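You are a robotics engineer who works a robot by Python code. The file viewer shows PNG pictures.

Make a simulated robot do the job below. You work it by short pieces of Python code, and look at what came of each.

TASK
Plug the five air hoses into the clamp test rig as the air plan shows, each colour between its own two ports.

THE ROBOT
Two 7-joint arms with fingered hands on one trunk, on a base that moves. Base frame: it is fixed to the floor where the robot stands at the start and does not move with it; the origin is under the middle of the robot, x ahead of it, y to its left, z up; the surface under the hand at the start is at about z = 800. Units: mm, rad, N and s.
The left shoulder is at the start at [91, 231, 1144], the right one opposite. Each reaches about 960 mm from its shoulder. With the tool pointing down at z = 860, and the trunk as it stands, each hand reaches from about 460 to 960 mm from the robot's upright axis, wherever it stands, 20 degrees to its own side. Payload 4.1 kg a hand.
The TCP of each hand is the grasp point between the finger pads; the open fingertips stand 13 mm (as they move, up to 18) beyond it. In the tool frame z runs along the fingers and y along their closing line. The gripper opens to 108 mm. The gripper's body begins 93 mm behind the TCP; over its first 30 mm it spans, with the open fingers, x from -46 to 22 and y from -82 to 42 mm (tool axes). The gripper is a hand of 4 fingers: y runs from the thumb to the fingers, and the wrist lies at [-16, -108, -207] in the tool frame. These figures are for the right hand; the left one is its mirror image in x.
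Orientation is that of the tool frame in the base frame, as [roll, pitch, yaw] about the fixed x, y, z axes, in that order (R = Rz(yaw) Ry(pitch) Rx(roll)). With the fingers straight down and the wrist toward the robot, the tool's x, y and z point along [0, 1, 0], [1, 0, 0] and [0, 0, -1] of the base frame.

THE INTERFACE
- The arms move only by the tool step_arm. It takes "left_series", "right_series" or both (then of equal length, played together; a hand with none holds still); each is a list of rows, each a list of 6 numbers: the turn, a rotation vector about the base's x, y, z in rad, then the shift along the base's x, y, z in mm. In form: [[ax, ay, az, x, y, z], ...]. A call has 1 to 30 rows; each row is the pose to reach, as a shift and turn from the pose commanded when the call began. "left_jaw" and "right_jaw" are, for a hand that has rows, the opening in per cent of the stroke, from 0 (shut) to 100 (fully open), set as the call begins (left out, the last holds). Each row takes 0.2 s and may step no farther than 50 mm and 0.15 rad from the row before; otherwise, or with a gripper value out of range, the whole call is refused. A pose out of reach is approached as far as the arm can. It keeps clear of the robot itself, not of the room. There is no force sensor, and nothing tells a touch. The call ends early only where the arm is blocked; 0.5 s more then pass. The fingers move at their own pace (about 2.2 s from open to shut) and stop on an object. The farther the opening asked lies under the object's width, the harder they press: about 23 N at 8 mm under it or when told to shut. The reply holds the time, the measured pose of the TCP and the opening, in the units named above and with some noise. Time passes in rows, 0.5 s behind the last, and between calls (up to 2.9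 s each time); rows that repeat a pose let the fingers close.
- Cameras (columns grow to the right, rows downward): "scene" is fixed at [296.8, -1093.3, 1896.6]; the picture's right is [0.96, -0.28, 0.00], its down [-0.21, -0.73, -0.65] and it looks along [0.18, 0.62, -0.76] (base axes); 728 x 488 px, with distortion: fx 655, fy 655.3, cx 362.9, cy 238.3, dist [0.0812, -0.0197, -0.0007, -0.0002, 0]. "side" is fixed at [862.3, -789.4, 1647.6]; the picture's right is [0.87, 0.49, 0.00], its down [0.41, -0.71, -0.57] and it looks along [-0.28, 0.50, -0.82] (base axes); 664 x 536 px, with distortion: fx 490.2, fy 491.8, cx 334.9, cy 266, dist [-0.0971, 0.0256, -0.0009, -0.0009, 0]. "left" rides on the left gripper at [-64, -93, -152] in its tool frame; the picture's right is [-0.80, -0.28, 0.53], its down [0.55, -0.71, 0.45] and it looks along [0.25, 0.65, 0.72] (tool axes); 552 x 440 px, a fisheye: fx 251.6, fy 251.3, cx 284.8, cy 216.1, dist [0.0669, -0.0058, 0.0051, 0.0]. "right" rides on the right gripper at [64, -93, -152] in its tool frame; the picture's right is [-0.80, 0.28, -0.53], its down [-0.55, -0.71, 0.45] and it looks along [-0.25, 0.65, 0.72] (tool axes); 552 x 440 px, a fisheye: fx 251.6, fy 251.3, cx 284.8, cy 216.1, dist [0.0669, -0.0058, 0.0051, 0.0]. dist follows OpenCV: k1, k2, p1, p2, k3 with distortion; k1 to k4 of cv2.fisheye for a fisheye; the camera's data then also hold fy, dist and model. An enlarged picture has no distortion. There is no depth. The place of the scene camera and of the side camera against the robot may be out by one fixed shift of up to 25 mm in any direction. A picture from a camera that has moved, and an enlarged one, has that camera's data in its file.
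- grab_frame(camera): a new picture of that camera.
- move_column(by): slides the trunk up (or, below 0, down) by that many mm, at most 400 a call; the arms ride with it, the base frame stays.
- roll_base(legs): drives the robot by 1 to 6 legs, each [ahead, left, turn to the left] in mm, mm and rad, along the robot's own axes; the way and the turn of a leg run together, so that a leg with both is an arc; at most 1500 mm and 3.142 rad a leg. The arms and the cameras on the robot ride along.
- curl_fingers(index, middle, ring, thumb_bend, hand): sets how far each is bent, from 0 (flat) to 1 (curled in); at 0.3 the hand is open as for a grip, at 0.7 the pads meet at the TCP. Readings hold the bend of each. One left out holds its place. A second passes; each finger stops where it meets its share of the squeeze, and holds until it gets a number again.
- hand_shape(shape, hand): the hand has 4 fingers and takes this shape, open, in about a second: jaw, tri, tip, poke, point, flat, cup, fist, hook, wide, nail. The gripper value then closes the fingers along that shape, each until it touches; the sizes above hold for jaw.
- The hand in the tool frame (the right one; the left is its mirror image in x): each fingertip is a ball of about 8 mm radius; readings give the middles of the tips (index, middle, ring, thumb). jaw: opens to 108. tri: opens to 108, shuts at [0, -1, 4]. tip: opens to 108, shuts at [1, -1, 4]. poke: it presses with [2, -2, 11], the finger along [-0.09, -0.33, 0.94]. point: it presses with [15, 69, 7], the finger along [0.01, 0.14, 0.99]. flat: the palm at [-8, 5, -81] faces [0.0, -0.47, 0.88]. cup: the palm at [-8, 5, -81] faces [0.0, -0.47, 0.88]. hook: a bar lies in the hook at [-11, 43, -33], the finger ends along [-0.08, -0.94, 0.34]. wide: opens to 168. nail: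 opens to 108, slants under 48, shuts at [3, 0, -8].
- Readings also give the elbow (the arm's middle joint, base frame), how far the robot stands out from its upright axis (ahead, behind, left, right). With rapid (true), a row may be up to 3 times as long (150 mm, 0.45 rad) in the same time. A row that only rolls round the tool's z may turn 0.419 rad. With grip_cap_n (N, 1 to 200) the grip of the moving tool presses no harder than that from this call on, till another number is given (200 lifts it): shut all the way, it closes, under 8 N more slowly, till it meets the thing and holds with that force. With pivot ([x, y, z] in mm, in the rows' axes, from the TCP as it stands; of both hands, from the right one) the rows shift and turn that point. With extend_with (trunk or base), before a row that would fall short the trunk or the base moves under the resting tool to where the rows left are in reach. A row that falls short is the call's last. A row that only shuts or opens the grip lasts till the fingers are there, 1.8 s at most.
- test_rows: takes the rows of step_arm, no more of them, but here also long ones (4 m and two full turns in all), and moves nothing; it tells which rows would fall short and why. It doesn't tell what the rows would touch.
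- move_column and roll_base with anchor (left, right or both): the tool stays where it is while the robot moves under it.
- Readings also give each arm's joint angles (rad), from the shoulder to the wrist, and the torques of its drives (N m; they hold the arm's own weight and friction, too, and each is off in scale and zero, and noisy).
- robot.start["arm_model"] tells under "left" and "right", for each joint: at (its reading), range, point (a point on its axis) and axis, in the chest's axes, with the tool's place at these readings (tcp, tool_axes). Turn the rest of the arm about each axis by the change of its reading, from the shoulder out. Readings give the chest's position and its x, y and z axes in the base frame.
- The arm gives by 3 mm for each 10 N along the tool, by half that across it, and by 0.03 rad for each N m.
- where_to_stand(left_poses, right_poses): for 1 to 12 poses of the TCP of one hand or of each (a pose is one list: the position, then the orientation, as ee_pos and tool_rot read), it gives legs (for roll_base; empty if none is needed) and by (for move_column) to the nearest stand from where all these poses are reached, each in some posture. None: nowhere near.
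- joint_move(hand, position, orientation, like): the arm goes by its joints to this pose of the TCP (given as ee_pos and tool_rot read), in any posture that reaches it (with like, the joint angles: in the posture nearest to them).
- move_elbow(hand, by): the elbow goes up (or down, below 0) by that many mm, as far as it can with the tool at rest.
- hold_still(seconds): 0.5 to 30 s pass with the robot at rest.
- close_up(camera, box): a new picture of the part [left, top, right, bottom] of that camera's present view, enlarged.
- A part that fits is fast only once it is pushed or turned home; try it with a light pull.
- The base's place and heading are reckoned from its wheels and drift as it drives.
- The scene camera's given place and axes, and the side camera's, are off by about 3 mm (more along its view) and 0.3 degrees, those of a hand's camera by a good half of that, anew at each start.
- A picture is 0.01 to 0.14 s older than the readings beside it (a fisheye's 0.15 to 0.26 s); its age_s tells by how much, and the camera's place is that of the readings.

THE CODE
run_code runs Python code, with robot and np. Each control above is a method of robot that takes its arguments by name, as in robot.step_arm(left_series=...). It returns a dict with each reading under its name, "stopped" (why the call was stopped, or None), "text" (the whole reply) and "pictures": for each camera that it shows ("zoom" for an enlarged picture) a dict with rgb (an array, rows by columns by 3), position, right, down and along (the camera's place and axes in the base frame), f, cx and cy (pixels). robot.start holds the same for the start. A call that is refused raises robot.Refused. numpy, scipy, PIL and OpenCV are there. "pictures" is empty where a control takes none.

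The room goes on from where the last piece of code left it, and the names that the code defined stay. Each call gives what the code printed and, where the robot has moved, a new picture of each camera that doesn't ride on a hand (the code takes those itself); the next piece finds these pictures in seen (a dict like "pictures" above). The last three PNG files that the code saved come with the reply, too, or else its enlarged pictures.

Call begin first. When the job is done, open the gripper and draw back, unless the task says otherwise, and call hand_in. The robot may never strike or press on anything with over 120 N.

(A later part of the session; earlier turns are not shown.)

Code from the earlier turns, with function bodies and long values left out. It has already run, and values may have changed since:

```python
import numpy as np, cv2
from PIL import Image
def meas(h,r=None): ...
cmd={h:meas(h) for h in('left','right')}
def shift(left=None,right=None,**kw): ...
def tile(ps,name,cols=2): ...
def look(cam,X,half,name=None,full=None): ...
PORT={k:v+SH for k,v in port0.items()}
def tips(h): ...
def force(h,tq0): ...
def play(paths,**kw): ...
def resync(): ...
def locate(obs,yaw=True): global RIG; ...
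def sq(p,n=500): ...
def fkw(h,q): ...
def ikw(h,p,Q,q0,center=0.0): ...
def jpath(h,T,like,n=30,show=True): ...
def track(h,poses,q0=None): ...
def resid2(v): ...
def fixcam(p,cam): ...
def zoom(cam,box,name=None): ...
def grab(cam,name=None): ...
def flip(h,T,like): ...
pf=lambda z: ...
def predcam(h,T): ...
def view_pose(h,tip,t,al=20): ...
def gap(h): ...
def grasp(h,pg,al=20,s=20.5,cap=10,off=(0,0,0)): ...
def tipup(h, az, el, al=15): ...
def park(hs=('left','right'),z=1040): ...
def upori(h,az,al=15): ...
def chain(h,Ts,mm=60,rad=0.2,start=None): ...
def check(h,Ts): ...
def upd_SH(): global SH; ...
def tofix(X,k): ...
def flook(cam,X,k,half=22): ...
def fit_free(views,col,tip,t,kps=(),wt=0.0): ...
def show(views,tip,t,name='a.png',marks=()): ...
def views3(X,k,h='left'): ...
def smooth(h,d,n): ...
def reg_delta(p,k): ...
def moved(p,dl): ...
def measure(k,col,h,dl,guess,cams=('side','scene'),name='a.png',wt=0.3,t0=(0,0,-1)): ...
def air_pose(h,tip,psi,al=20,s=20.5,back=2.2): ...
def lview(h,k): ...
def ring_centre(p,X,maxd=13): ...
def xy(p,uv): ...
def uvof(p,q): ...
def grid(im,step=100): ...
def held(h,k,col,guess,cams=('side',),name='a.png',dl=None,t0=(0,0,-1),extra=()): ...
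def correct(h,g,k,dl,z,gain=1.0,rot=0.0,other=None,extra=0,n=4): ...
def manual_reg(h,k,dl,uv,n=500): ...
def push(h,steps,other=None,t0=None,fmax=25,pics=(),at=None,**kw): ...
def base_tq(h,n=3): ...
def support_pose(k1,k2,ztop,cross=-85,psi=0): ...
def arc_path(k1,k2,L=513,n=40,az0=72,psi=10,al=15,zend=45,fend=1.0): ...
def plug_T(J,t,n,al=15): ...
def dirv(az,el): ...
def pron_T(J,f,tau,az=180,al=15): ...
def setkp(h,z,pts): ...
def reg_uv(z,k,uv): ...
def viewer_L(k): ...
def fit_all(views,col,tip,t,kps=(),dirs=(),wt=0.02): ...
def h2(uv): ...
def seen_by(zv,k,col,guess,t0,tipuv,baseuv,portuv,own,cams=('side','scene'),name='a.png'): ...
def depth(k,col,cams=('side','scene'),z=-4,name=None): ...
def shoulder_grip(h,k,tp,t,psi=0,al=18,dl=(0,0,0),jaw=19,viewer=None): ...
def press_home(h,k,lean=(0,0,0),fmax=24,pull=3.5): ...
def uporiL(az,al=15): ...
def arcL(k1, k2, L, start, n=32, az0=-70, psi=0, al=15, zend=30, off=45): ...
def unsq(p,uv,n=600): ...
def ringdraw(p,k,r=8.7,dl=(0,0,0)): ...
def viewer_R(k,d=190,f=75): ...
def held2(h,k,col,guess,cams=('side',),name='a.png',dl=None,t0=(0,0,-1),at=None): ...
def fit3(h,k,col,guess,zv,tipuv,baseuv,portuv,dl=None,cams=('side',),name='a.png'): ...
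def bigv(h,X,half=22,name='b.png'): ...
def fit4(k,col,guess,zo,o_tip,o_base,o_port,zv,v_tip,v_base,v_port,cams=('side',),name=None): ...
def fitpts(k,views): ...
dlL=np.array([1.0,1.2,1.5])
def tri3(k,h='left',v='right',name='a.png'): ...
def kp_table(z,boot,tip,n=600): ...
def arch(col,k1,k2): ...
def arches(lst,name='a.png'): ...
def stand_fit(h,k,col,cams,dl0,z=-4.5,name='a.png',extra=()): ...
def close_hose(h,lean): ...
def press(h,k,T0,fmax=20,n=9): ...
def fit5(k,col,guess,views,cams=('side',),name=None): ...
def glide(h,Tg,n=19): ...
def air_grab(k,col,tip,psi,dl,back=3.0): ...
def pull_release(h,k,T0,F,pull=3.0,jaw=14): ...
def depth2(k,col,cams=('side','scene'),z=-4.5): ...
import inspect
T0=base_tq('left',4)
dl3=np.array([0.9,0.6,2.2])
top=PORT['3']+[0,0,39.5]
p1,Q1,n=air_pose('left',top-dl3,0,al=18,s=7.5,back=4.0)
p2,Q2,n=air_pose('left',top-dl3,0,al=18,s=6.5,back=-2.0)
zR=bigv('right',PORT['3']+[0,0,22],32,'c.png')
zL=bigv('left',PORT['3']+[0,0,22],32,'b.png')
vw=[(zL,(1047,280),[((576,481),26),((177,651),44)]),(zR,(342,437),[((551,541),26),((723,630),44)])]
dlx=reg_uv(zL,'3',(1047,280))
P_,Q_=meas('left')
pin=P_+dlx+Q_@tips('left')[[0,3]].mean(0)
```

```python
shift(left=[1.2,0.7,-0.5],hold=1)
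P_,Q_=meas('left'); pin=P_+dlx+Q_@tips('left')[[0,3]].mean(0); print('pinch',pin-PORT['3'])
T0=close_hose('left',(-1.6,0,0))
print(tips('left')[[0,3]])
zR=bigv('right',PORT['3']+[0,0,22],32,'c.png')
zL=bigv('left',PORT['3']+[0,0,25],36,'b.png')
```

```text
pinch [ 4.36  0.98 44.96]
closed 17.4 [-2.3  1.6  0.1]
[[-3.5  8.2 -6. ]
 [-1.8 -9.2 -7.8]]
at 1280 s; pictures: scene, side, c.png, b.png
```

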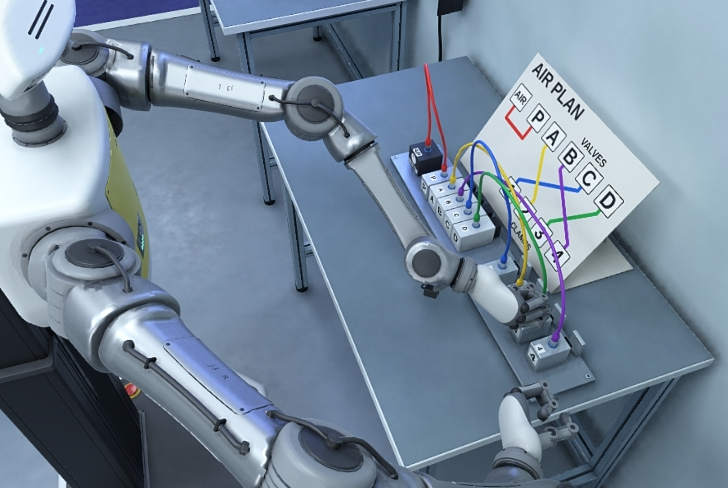

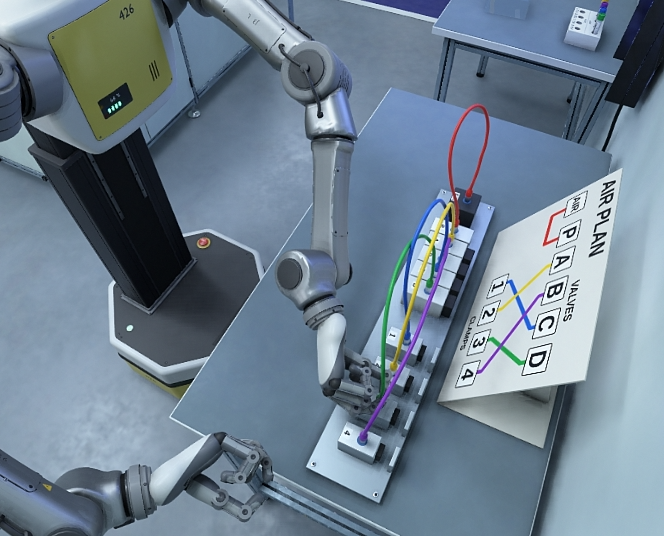

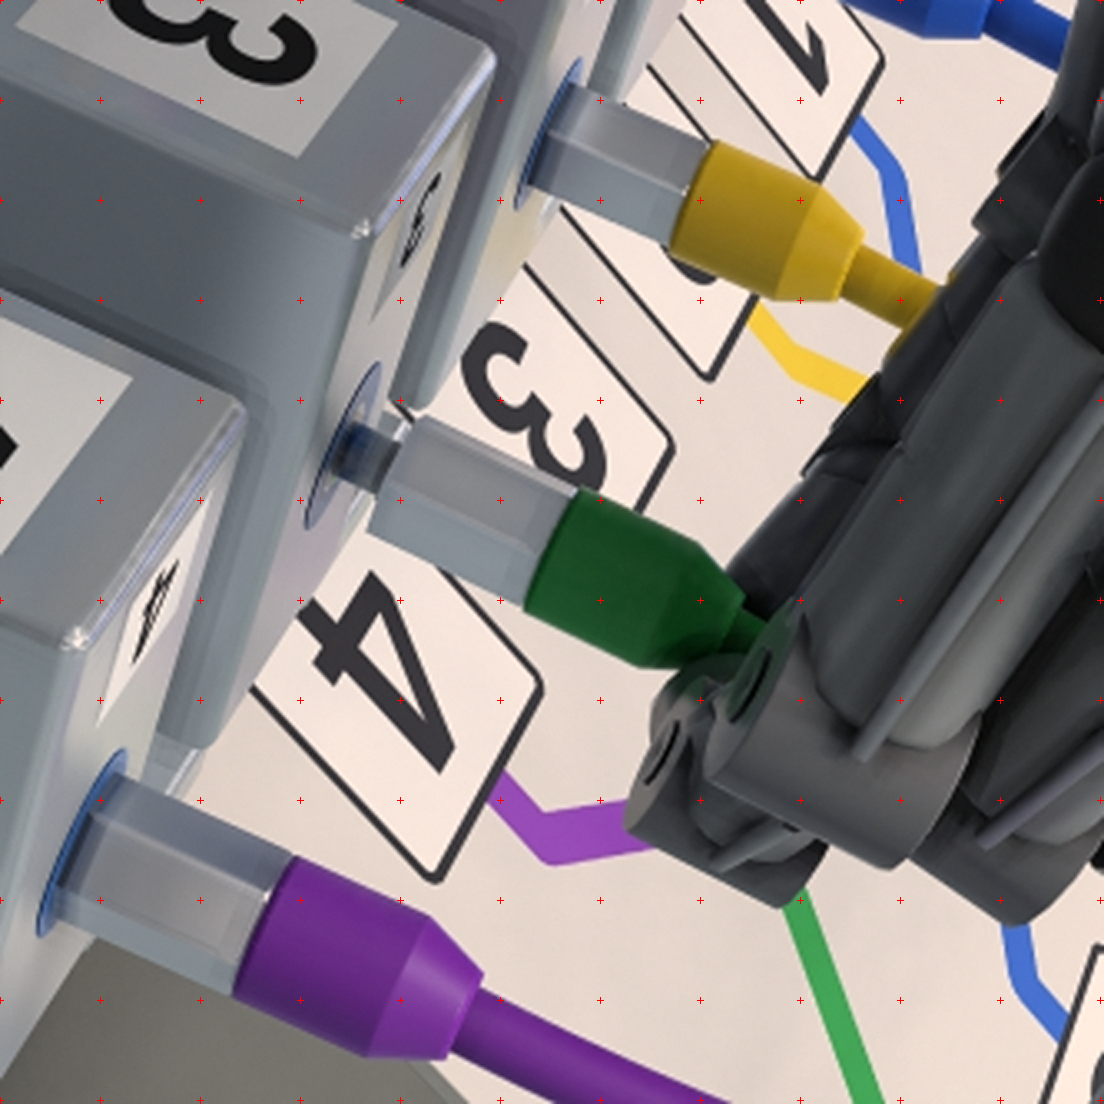

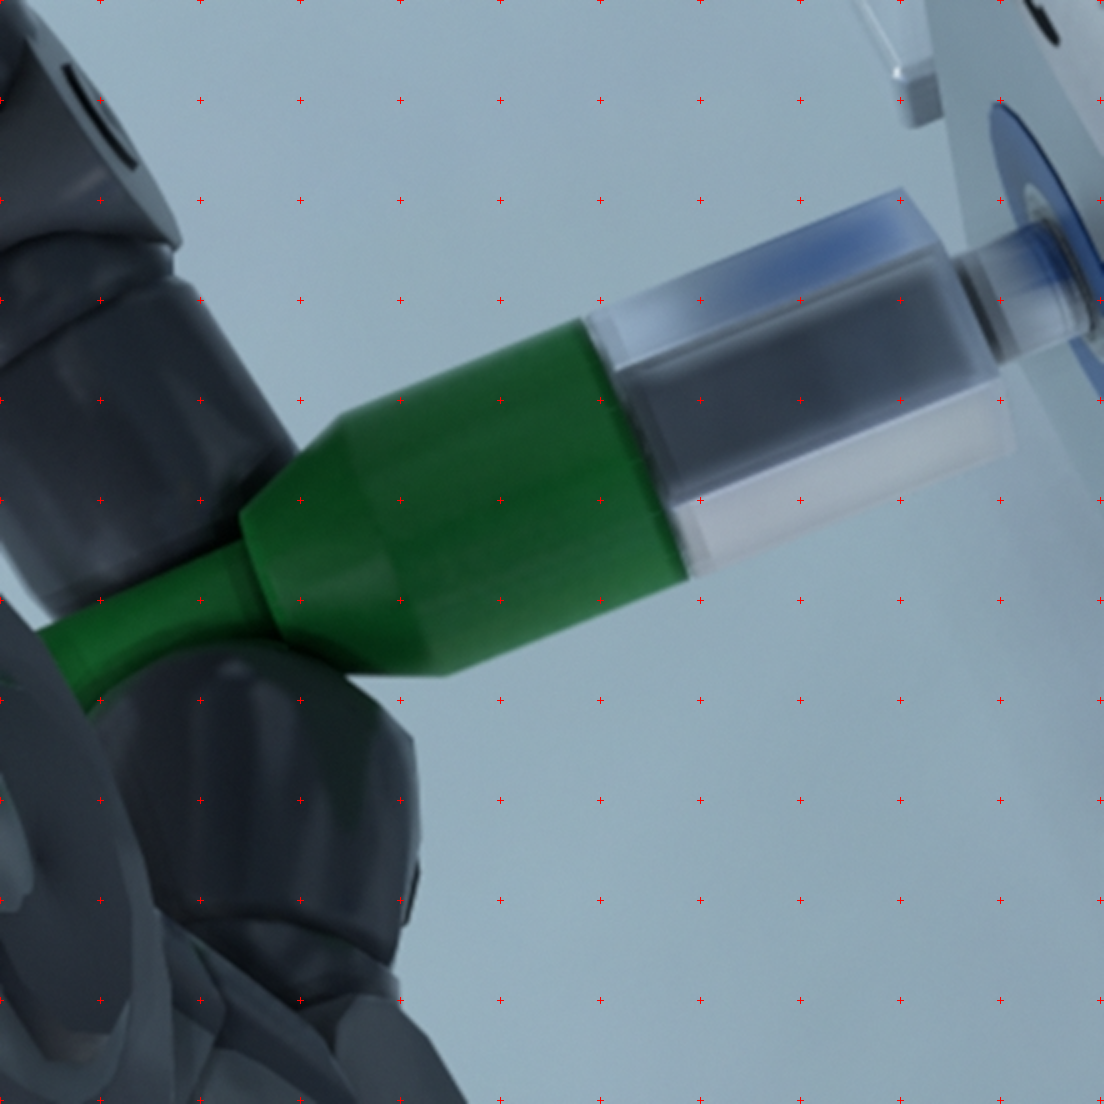

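```python
vw=[(zL,(1069,276),[((636,448),26),((270,592),44)]),(zR,(344,445),[((555,549),26),((728,636),44)])]
tp,t=fitpts('3',vw)
dlx=reg_uv(zL,'3',(1069,276)); print(dlx)
P_,Q_=meas('left'); pin=P_+dlx+Q_@tips('left')[[0,3]].mean(0); print('pinch',pin-PORT['3'],'lag',P_-cmd['left'][0])
```

```text
tip [-0.19  0.22 -4.17] tilt [-1.32  1.37] rms 0.1 top [ 0.82 -0.83 39.81]
[1.27 1.77 2.19]
pinch [ 2.87  1.83 45.6 ] lag [ 0.12 -0.09  1.26]
at 1280 s; pictures: none, as the robot has not moved
```

```python
shift(left=[-0.6,0.5,0],hold=1)
ims,F=press('left','3',T0)
tile(ims,'a.png') if 'name' not in inspect.signature(tile).parameters else tile(ims,name='a.png')
zR=bigv('right',PORT['3']+[0,0,18],32,'c.png')
```

```text
0 [-1.5  1.1  4.1] 17.4
1 [-1.8 -0.4  6.8] 18.0
2 [-2.6 -1.2  9.3] 18.0
3 [-2.8  1.  12.5] 18.0
4 [ 0.7 -1.7  9.2] 18.0
5 [ 1.8 -1.8 12.3] 18.0
6 [ 1.9 -1.4 15.6] 18.0
7 [ 1.  -0.9 19.1] 18.0
8 [ 5.3 -4.5 22. ] 18.0
at 1288 s; pictures: scene, side, a.png, c.png
```

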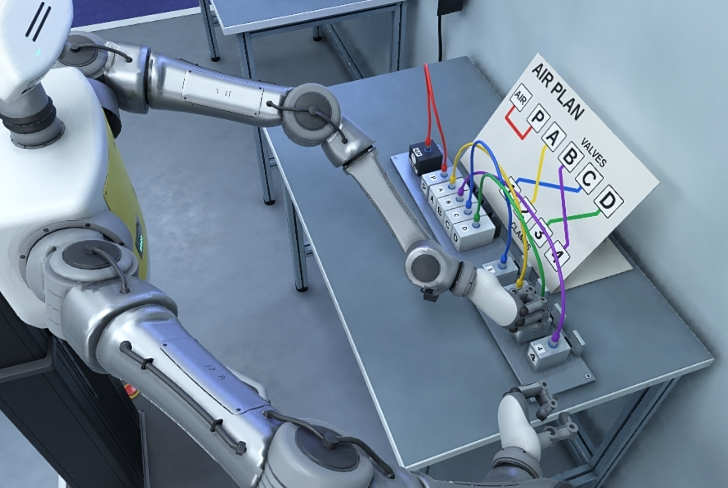

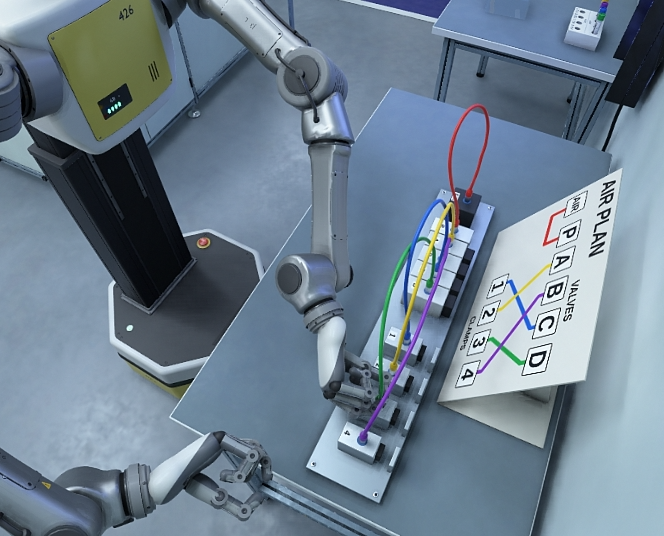

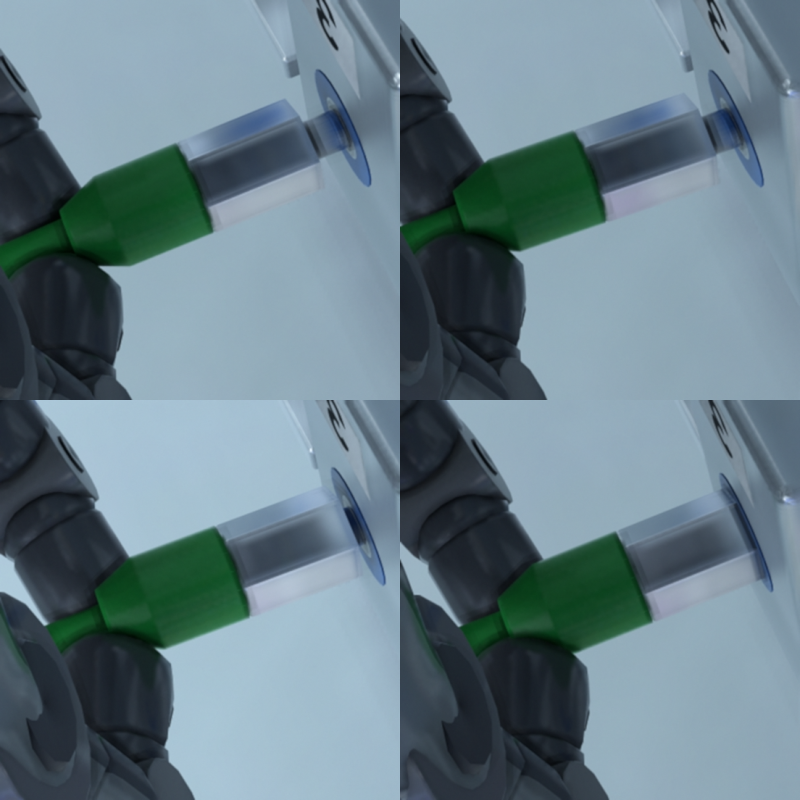

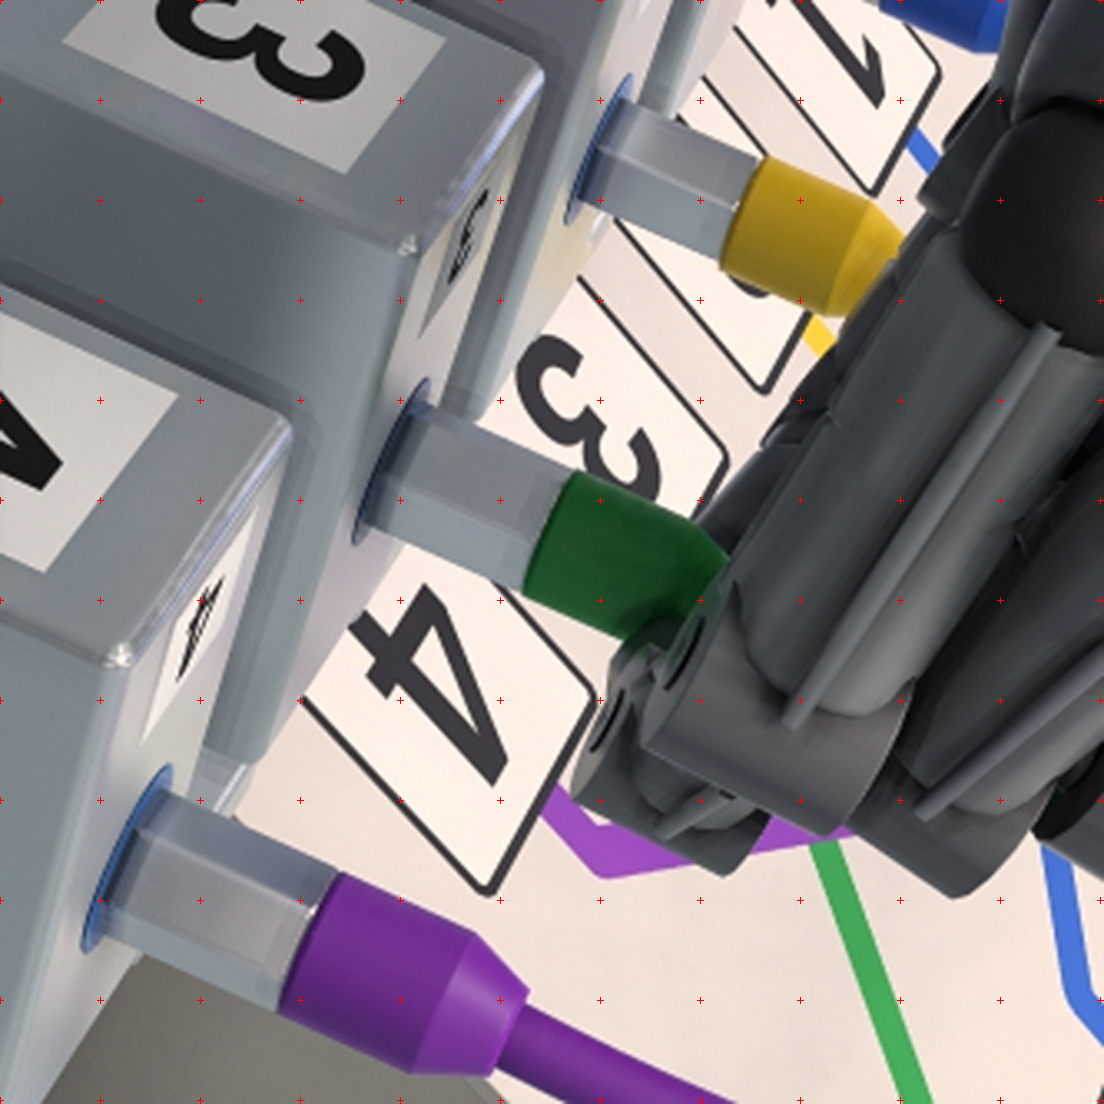

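```python
ims=pull_release('left','3',T0,force('left',T0),jaw=16)
shift(left=-n*60,mm=8)
ims.append(sq(look('left',PORT['3']+[0,0,20],45),400))
tile(ims,'a.png') if 'name' not in inspect.signature(tile).parameters else tile(ims,name='a.png')
zR=bigv('right',PORT['2']+[0,0,18],75,'c.png')
```

```text
pull [5.8, 5.2, 3.3, 1.7, 2.6, -2.1]
again [ 1.5 -0.2 15.6]
at 1299 s; pictures: scene, side, a.png, c.png
```

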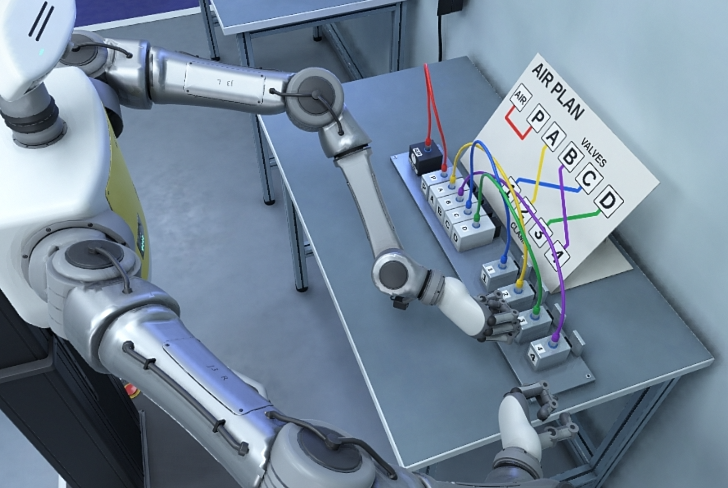

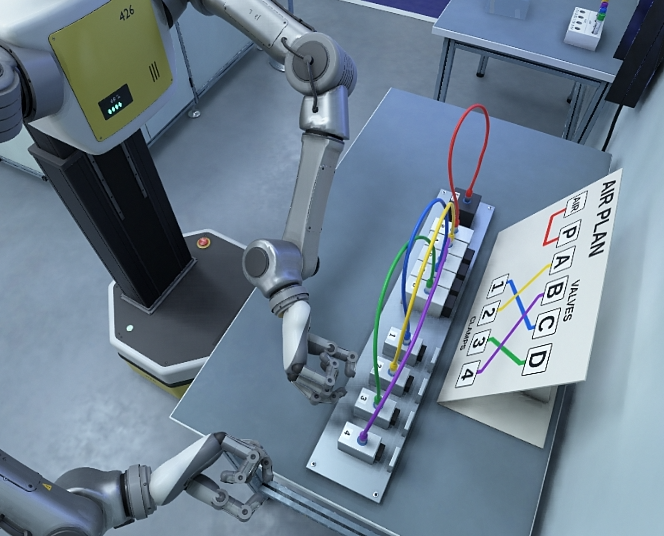

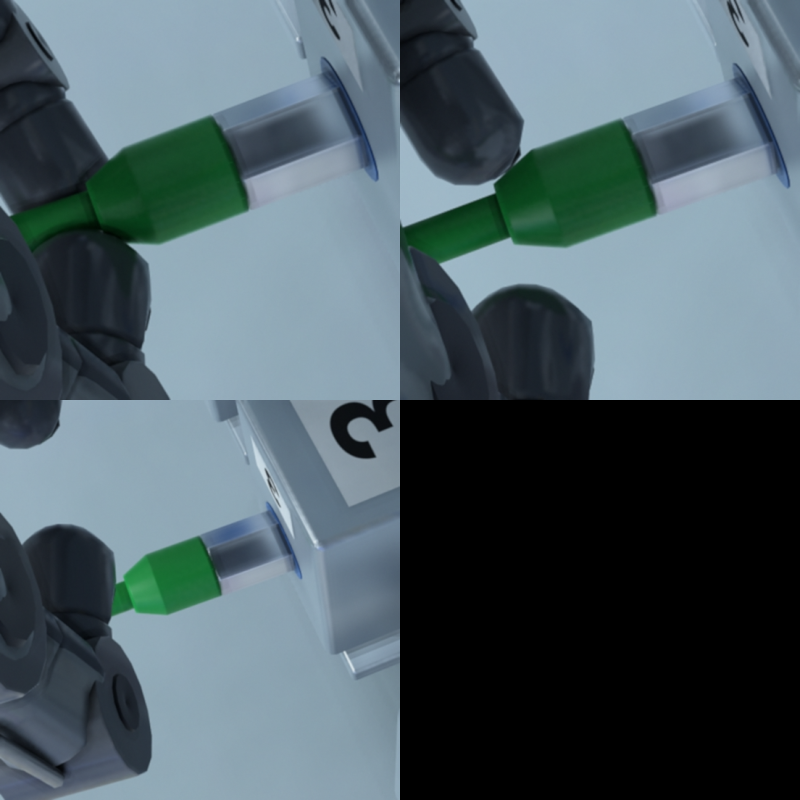

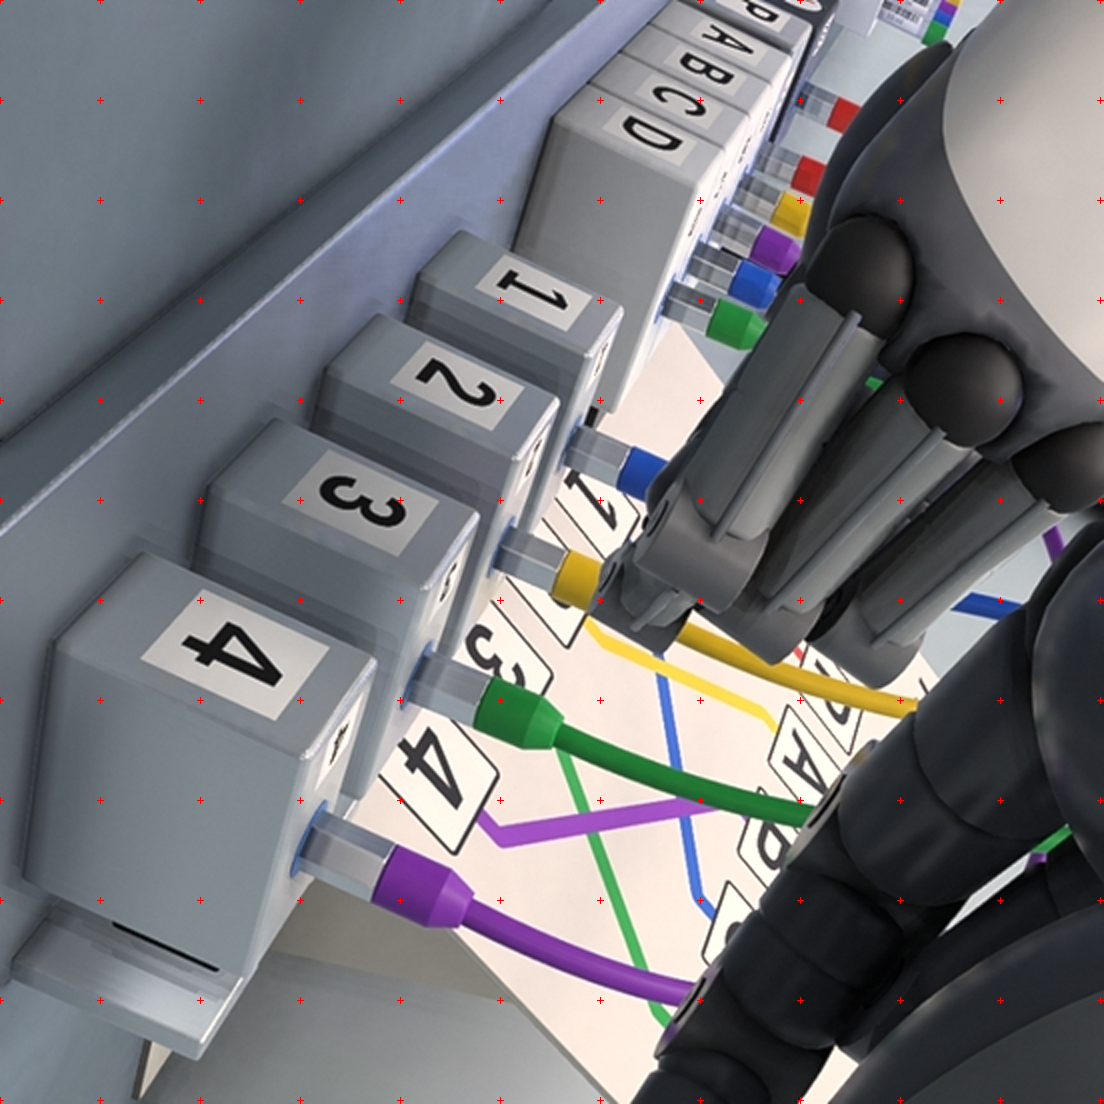

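```python
ks=['4','3','2','1','D','C','B','A','P','AIR']
Ts={k:air_pose('left',PORT[k]-dlL,0,al=18,s=27,back=88)[:2] for k in ks}
check('left',[Ts[k] for k in ks[1:]])
shots={}
for k in ['3','2','1','D','C','B','A','P','AIR']:
    r=play({'left':chain('left',[Ts[k]],mm=20,rad=0.08)+[Ts[k]]})
    if r['stopped']: print(k,r['stopped']); break
    shots[k]=sq(look('left',PORT[k]+[0,0,13],30),390)
    if k=='3': shots['4']=sq(look('right',PORT['4']+[0,0,13],30),390)
rows=[np.hstack([shots[k] for k in ['4','3','2','1','D']]),np.hstack([shots[k] for k in ['C','B','A','P','AIR']])]
Image.fromarray(np.vstack(rows)).save('b.png')
```

```text
[ 702. -546.  888.] [ 1.5   0.07 -2.04  1.26 -0.21 -0.9   0.96] 0.0 0.47
[ 698. -483.  888.] [ 1.49  0.22 -2.06  1.44 -0.29 -0.96  0.99] 0.0 0.51
[ 695. -420.  888.] [ 1.48  0.36 -2.09  1.58 -0.39 -0.99  1.02] 0.0 0.48
[ 688. -306.  888.] [ 1.45  0.62 -2.15  1.75 -0.59 -0.97  1.1 ] 0.0 0.42
[ 686. -266.  888.] [ 1.44  0.71 -2.17  1.78 -0.68 -0.95  1.14] 0.0 0.4
[ 683. -226.  888.] [ 1.43  0.8  -2.18  1.8  -0.77 -0.92  1.18] 0.0 0.38
[ 681. -186.  888.] [ 1.42  0.89 -2.2   1.8  -0.87 -0.89  1.24] 0.0 0.37
[ 678. -146.  888.] [ 1.41  0.97 -2.21  1.8  -0.97 -0.85  1.32] 0.0 0.35
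[673. -55. 888.] [ 1.4   1.15 -2.24  1.75 -1.25 -0.77  1.56] 0.0 0.33
9 every row is in reach
at 1310 s; pictures: scene, side, b.png
```

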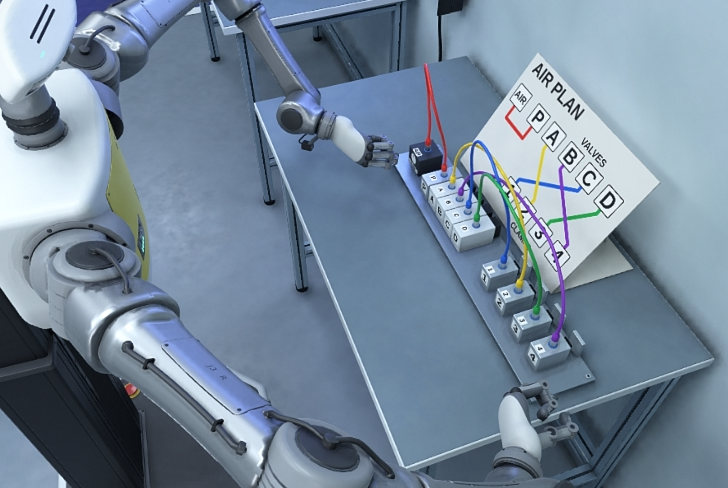

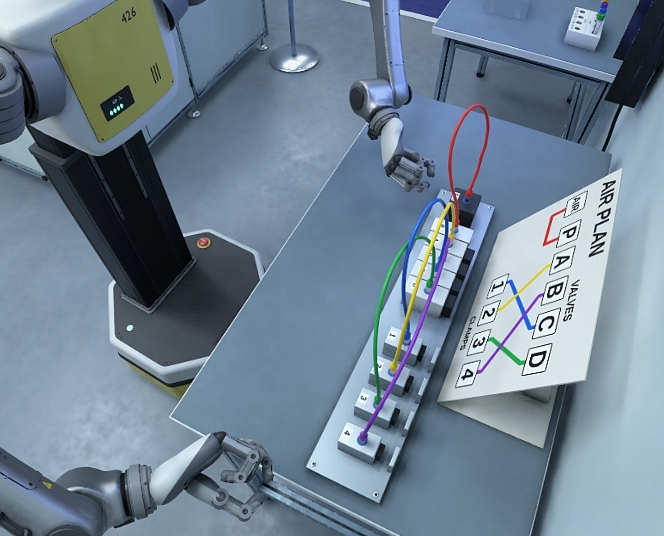

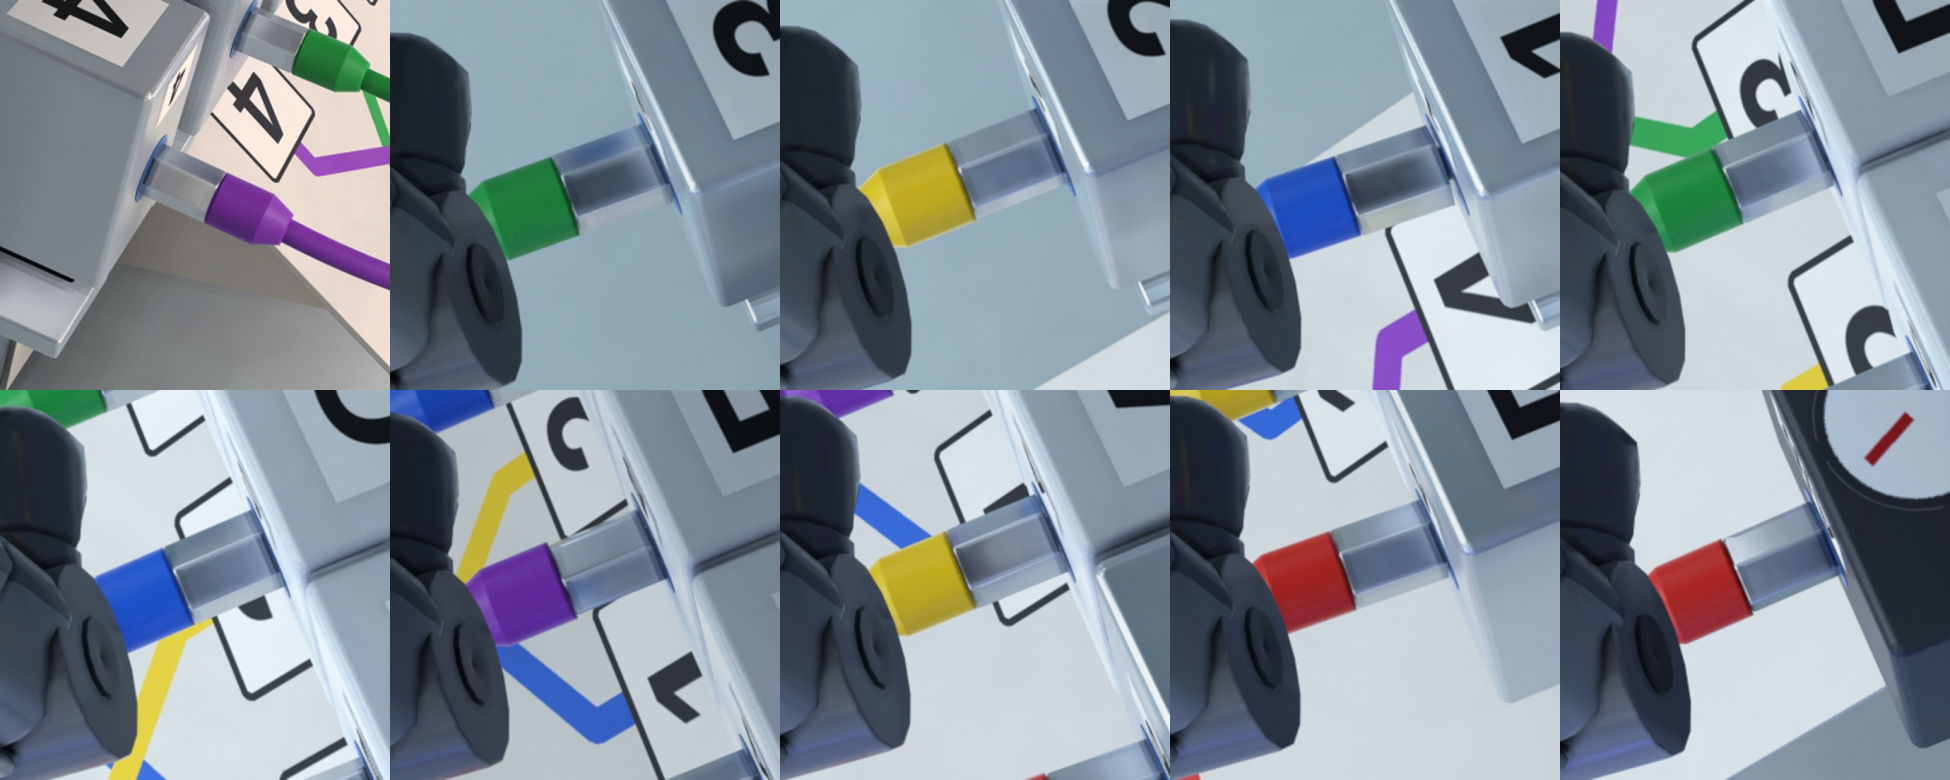

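```python
T1=air_pose('left',PORT['1']-dlL,0,al=18,s=22,back=62)[:2]
play({'left':chain('left',[Ts['1']],mm=30,rad=0.08)+chain('left',[T1],mm=10,start=Ts['1'])+[T1]})
a=look('left',PORT['1']+[0,0,6],16); b=look('left',PORT['2']+[0,0,6],16); c=look('right',PORT['1']+[0,0,6],16)
Image.fromarray(np.hstack([sq(a,650),sq(b,650),sq(c,650)])).save('b.png')
for k,col in (('1','blue'),('2','yellow'),('3','green'),('4','purple'),('D','green'),('P','red'),('AIR','red')):
    try: print(k,end=' '); depth2(k,col,z=-9)
    except Exception as e: print(e)
```

```text
1 tip z -9.5 tilt [2.4 2.1] res 0.48
2 tip z -9.6 tilt [1.5 0.1] res 0.28
3 tip z -7.6 tilt [5.6 3. ] res 0.41
4 tip z -8.7 tilt [-0.9 -0.4] res 0.35
D tip z -9.1 tilt [ 2.7 -1.4] res 0.26
P tip z -10.6 tilt [ 2.6 -1.3] res 0.39
AIR tip z -9.3 tilt [ 1.1 -0.1] res 0.16
at 1314 s; pictures: scene, side, b.png
```

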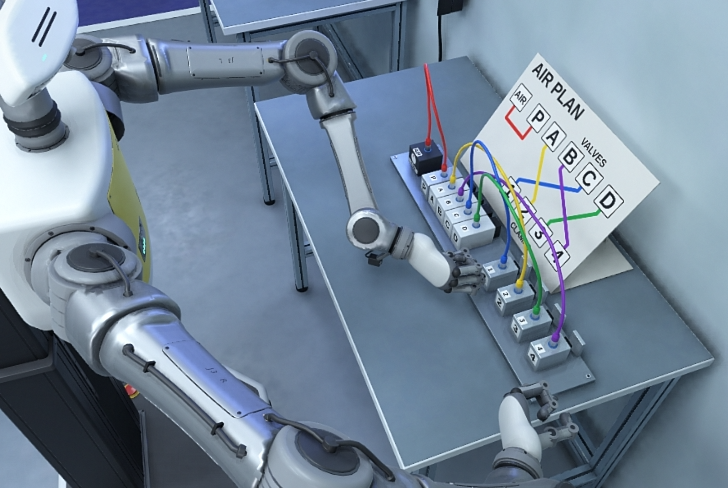

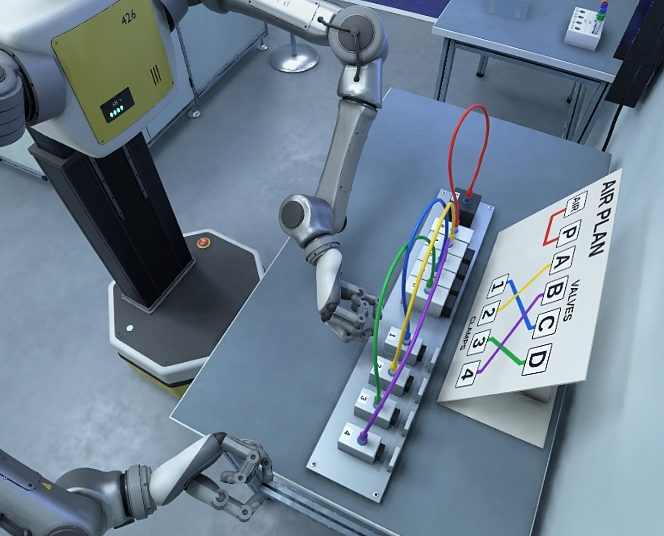

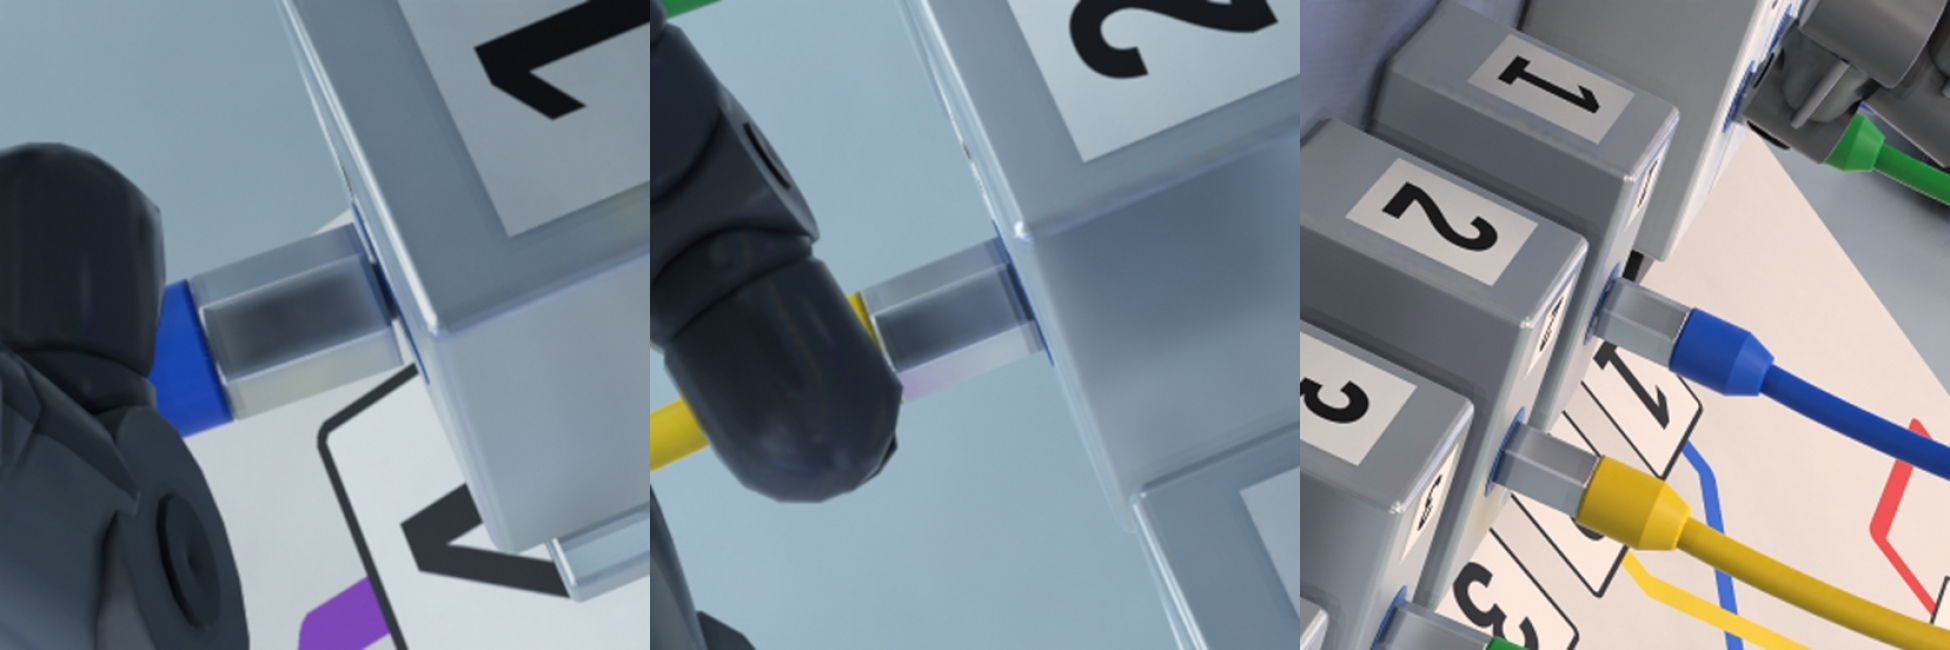

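```python
top=PORT['1']+[-1,-1,34.7]; dl1=np.array([1.1,1.4,1.9])
p0,Q0,n=air_pose('left',top-dl1,0,al=18,s=7,back=60)
p1,Q1,n=air_pose('left',top-dl1,0,al=18,s=7,back=14)
play({'left':chain('left',[(p0,Q0),(p1,Q1)],mm=8,rad=0.05)+[(p1,Q1)]},left_jaw=16)
zR=bigv('right',PORT['1']+[0,0,20],24,'c.png')
zL=bigv('left',PORT['1']+[0,0,18],34,'b.png')
```

```text
at 1316 s; pictures: scene, side, c.png, b.png
```

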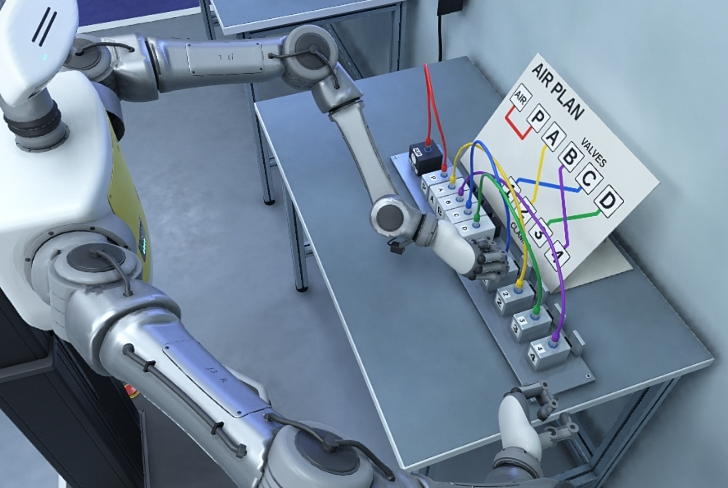

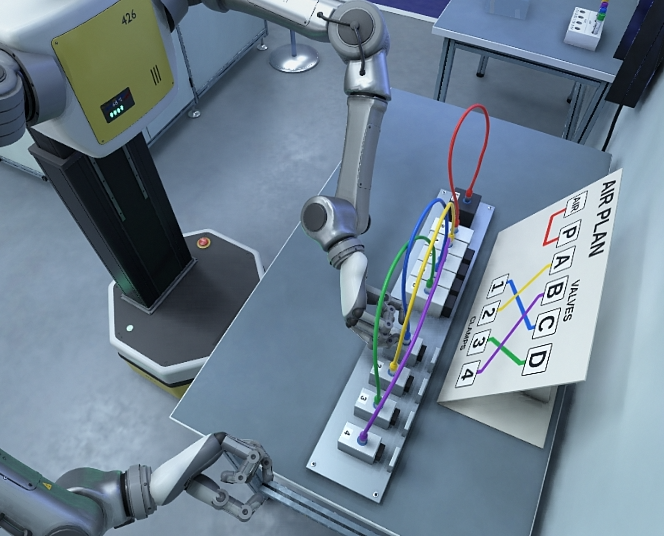

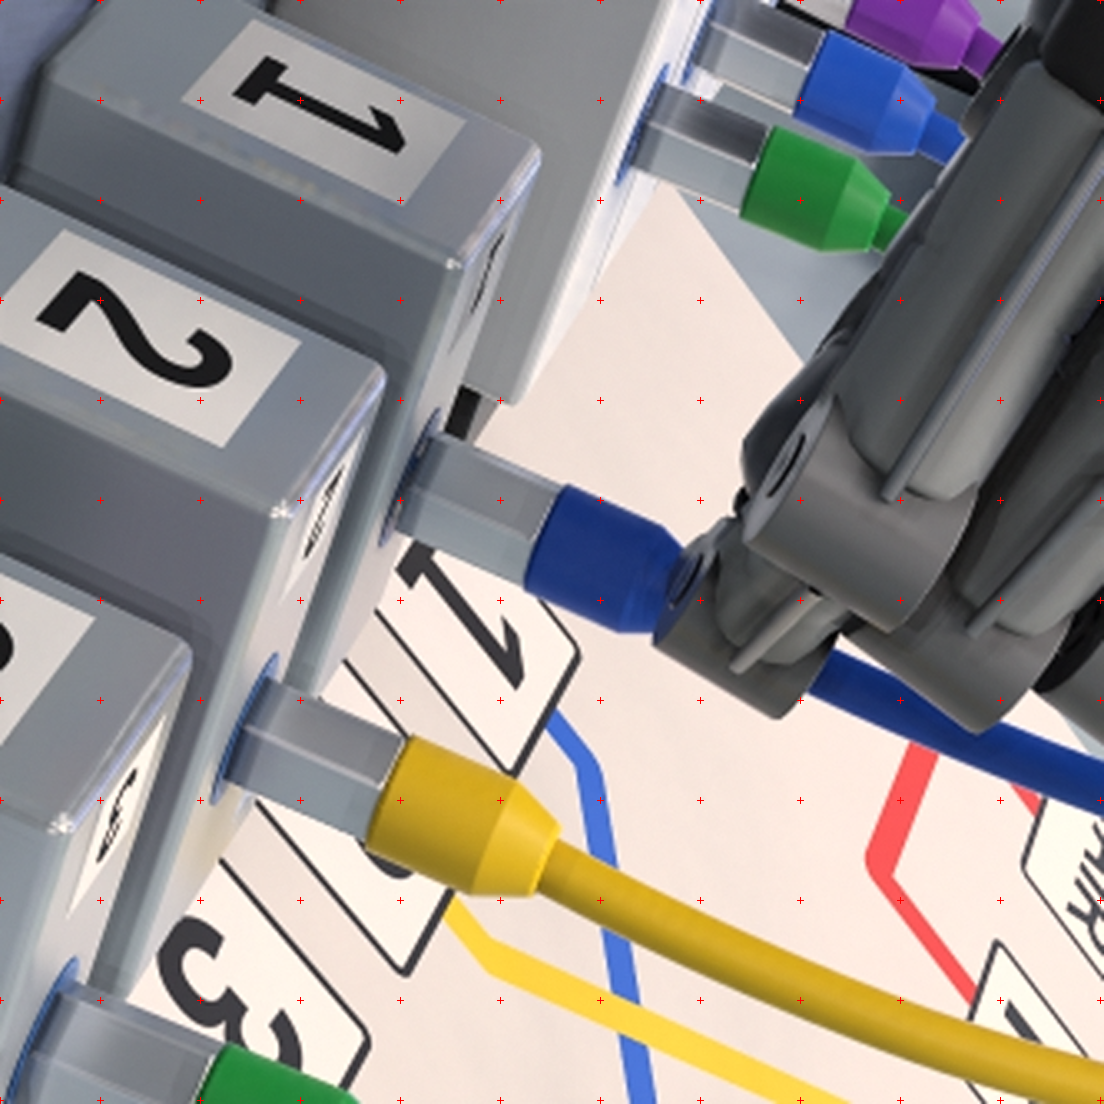

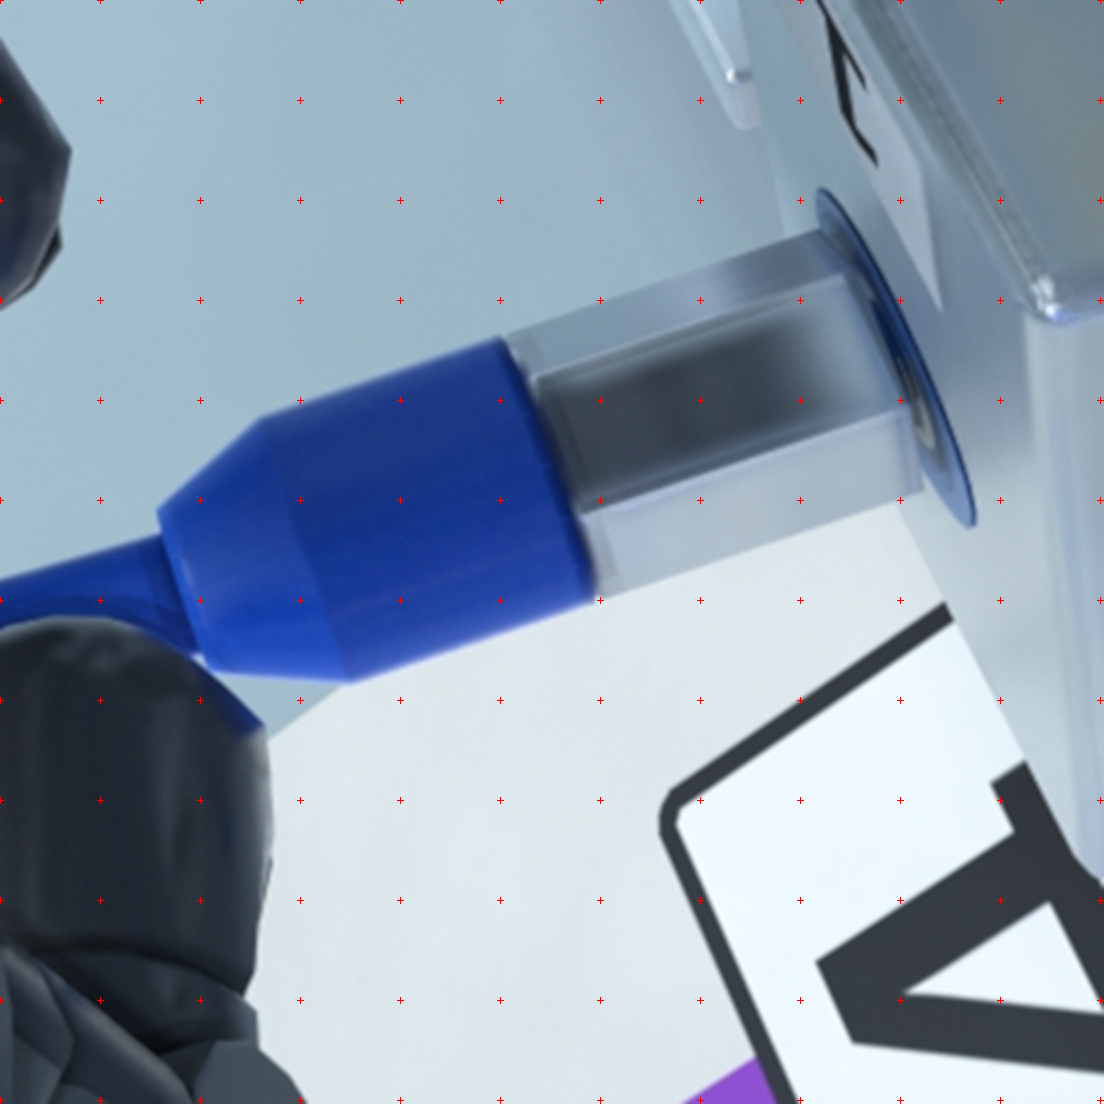

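```python
vw=[(zL,(897,357),[((549,469),26),((182,590),44)]),(zR,(410,477),[((547,536),26)])]
tp,t=fitpts('1',vw)
dlx=reg_uv(zL,'1',(897,357)); print(dlx)
top=tp-t*44
p2,Q2,n=air_pose('left',top-dlx,0,al=18,s=5.8,back=-2.3)
play({'left':chain('left',[(p2,Q2)],mm=4,rad=0.03)+[(p2,Q2)]})
P_,Q_=meas('left'); pin=P_+dlx+Q_@tips('left')[[0,3]].mean(0); print('pinch',pin-PORT['1'],'top',top-PORT['1'],'lag',P_-cmd['left'][0])
zL=bigv('left',PORT['1']+[0,0,22],36,'b.png')
```

```text
tip [ 0.96 -0.07 -8.41] tilt [4.49 1.93] rms 0.18 top [-2.49 -1.56 35.42]
[0.54 0.82 1.43]
pinch [-0.88 -1.23 41.67] top [-2.49 -1.56 35.42] lag [-0.11 -0.02 -0.24]
at 1317 s; pictures: scene, side, b.png
```

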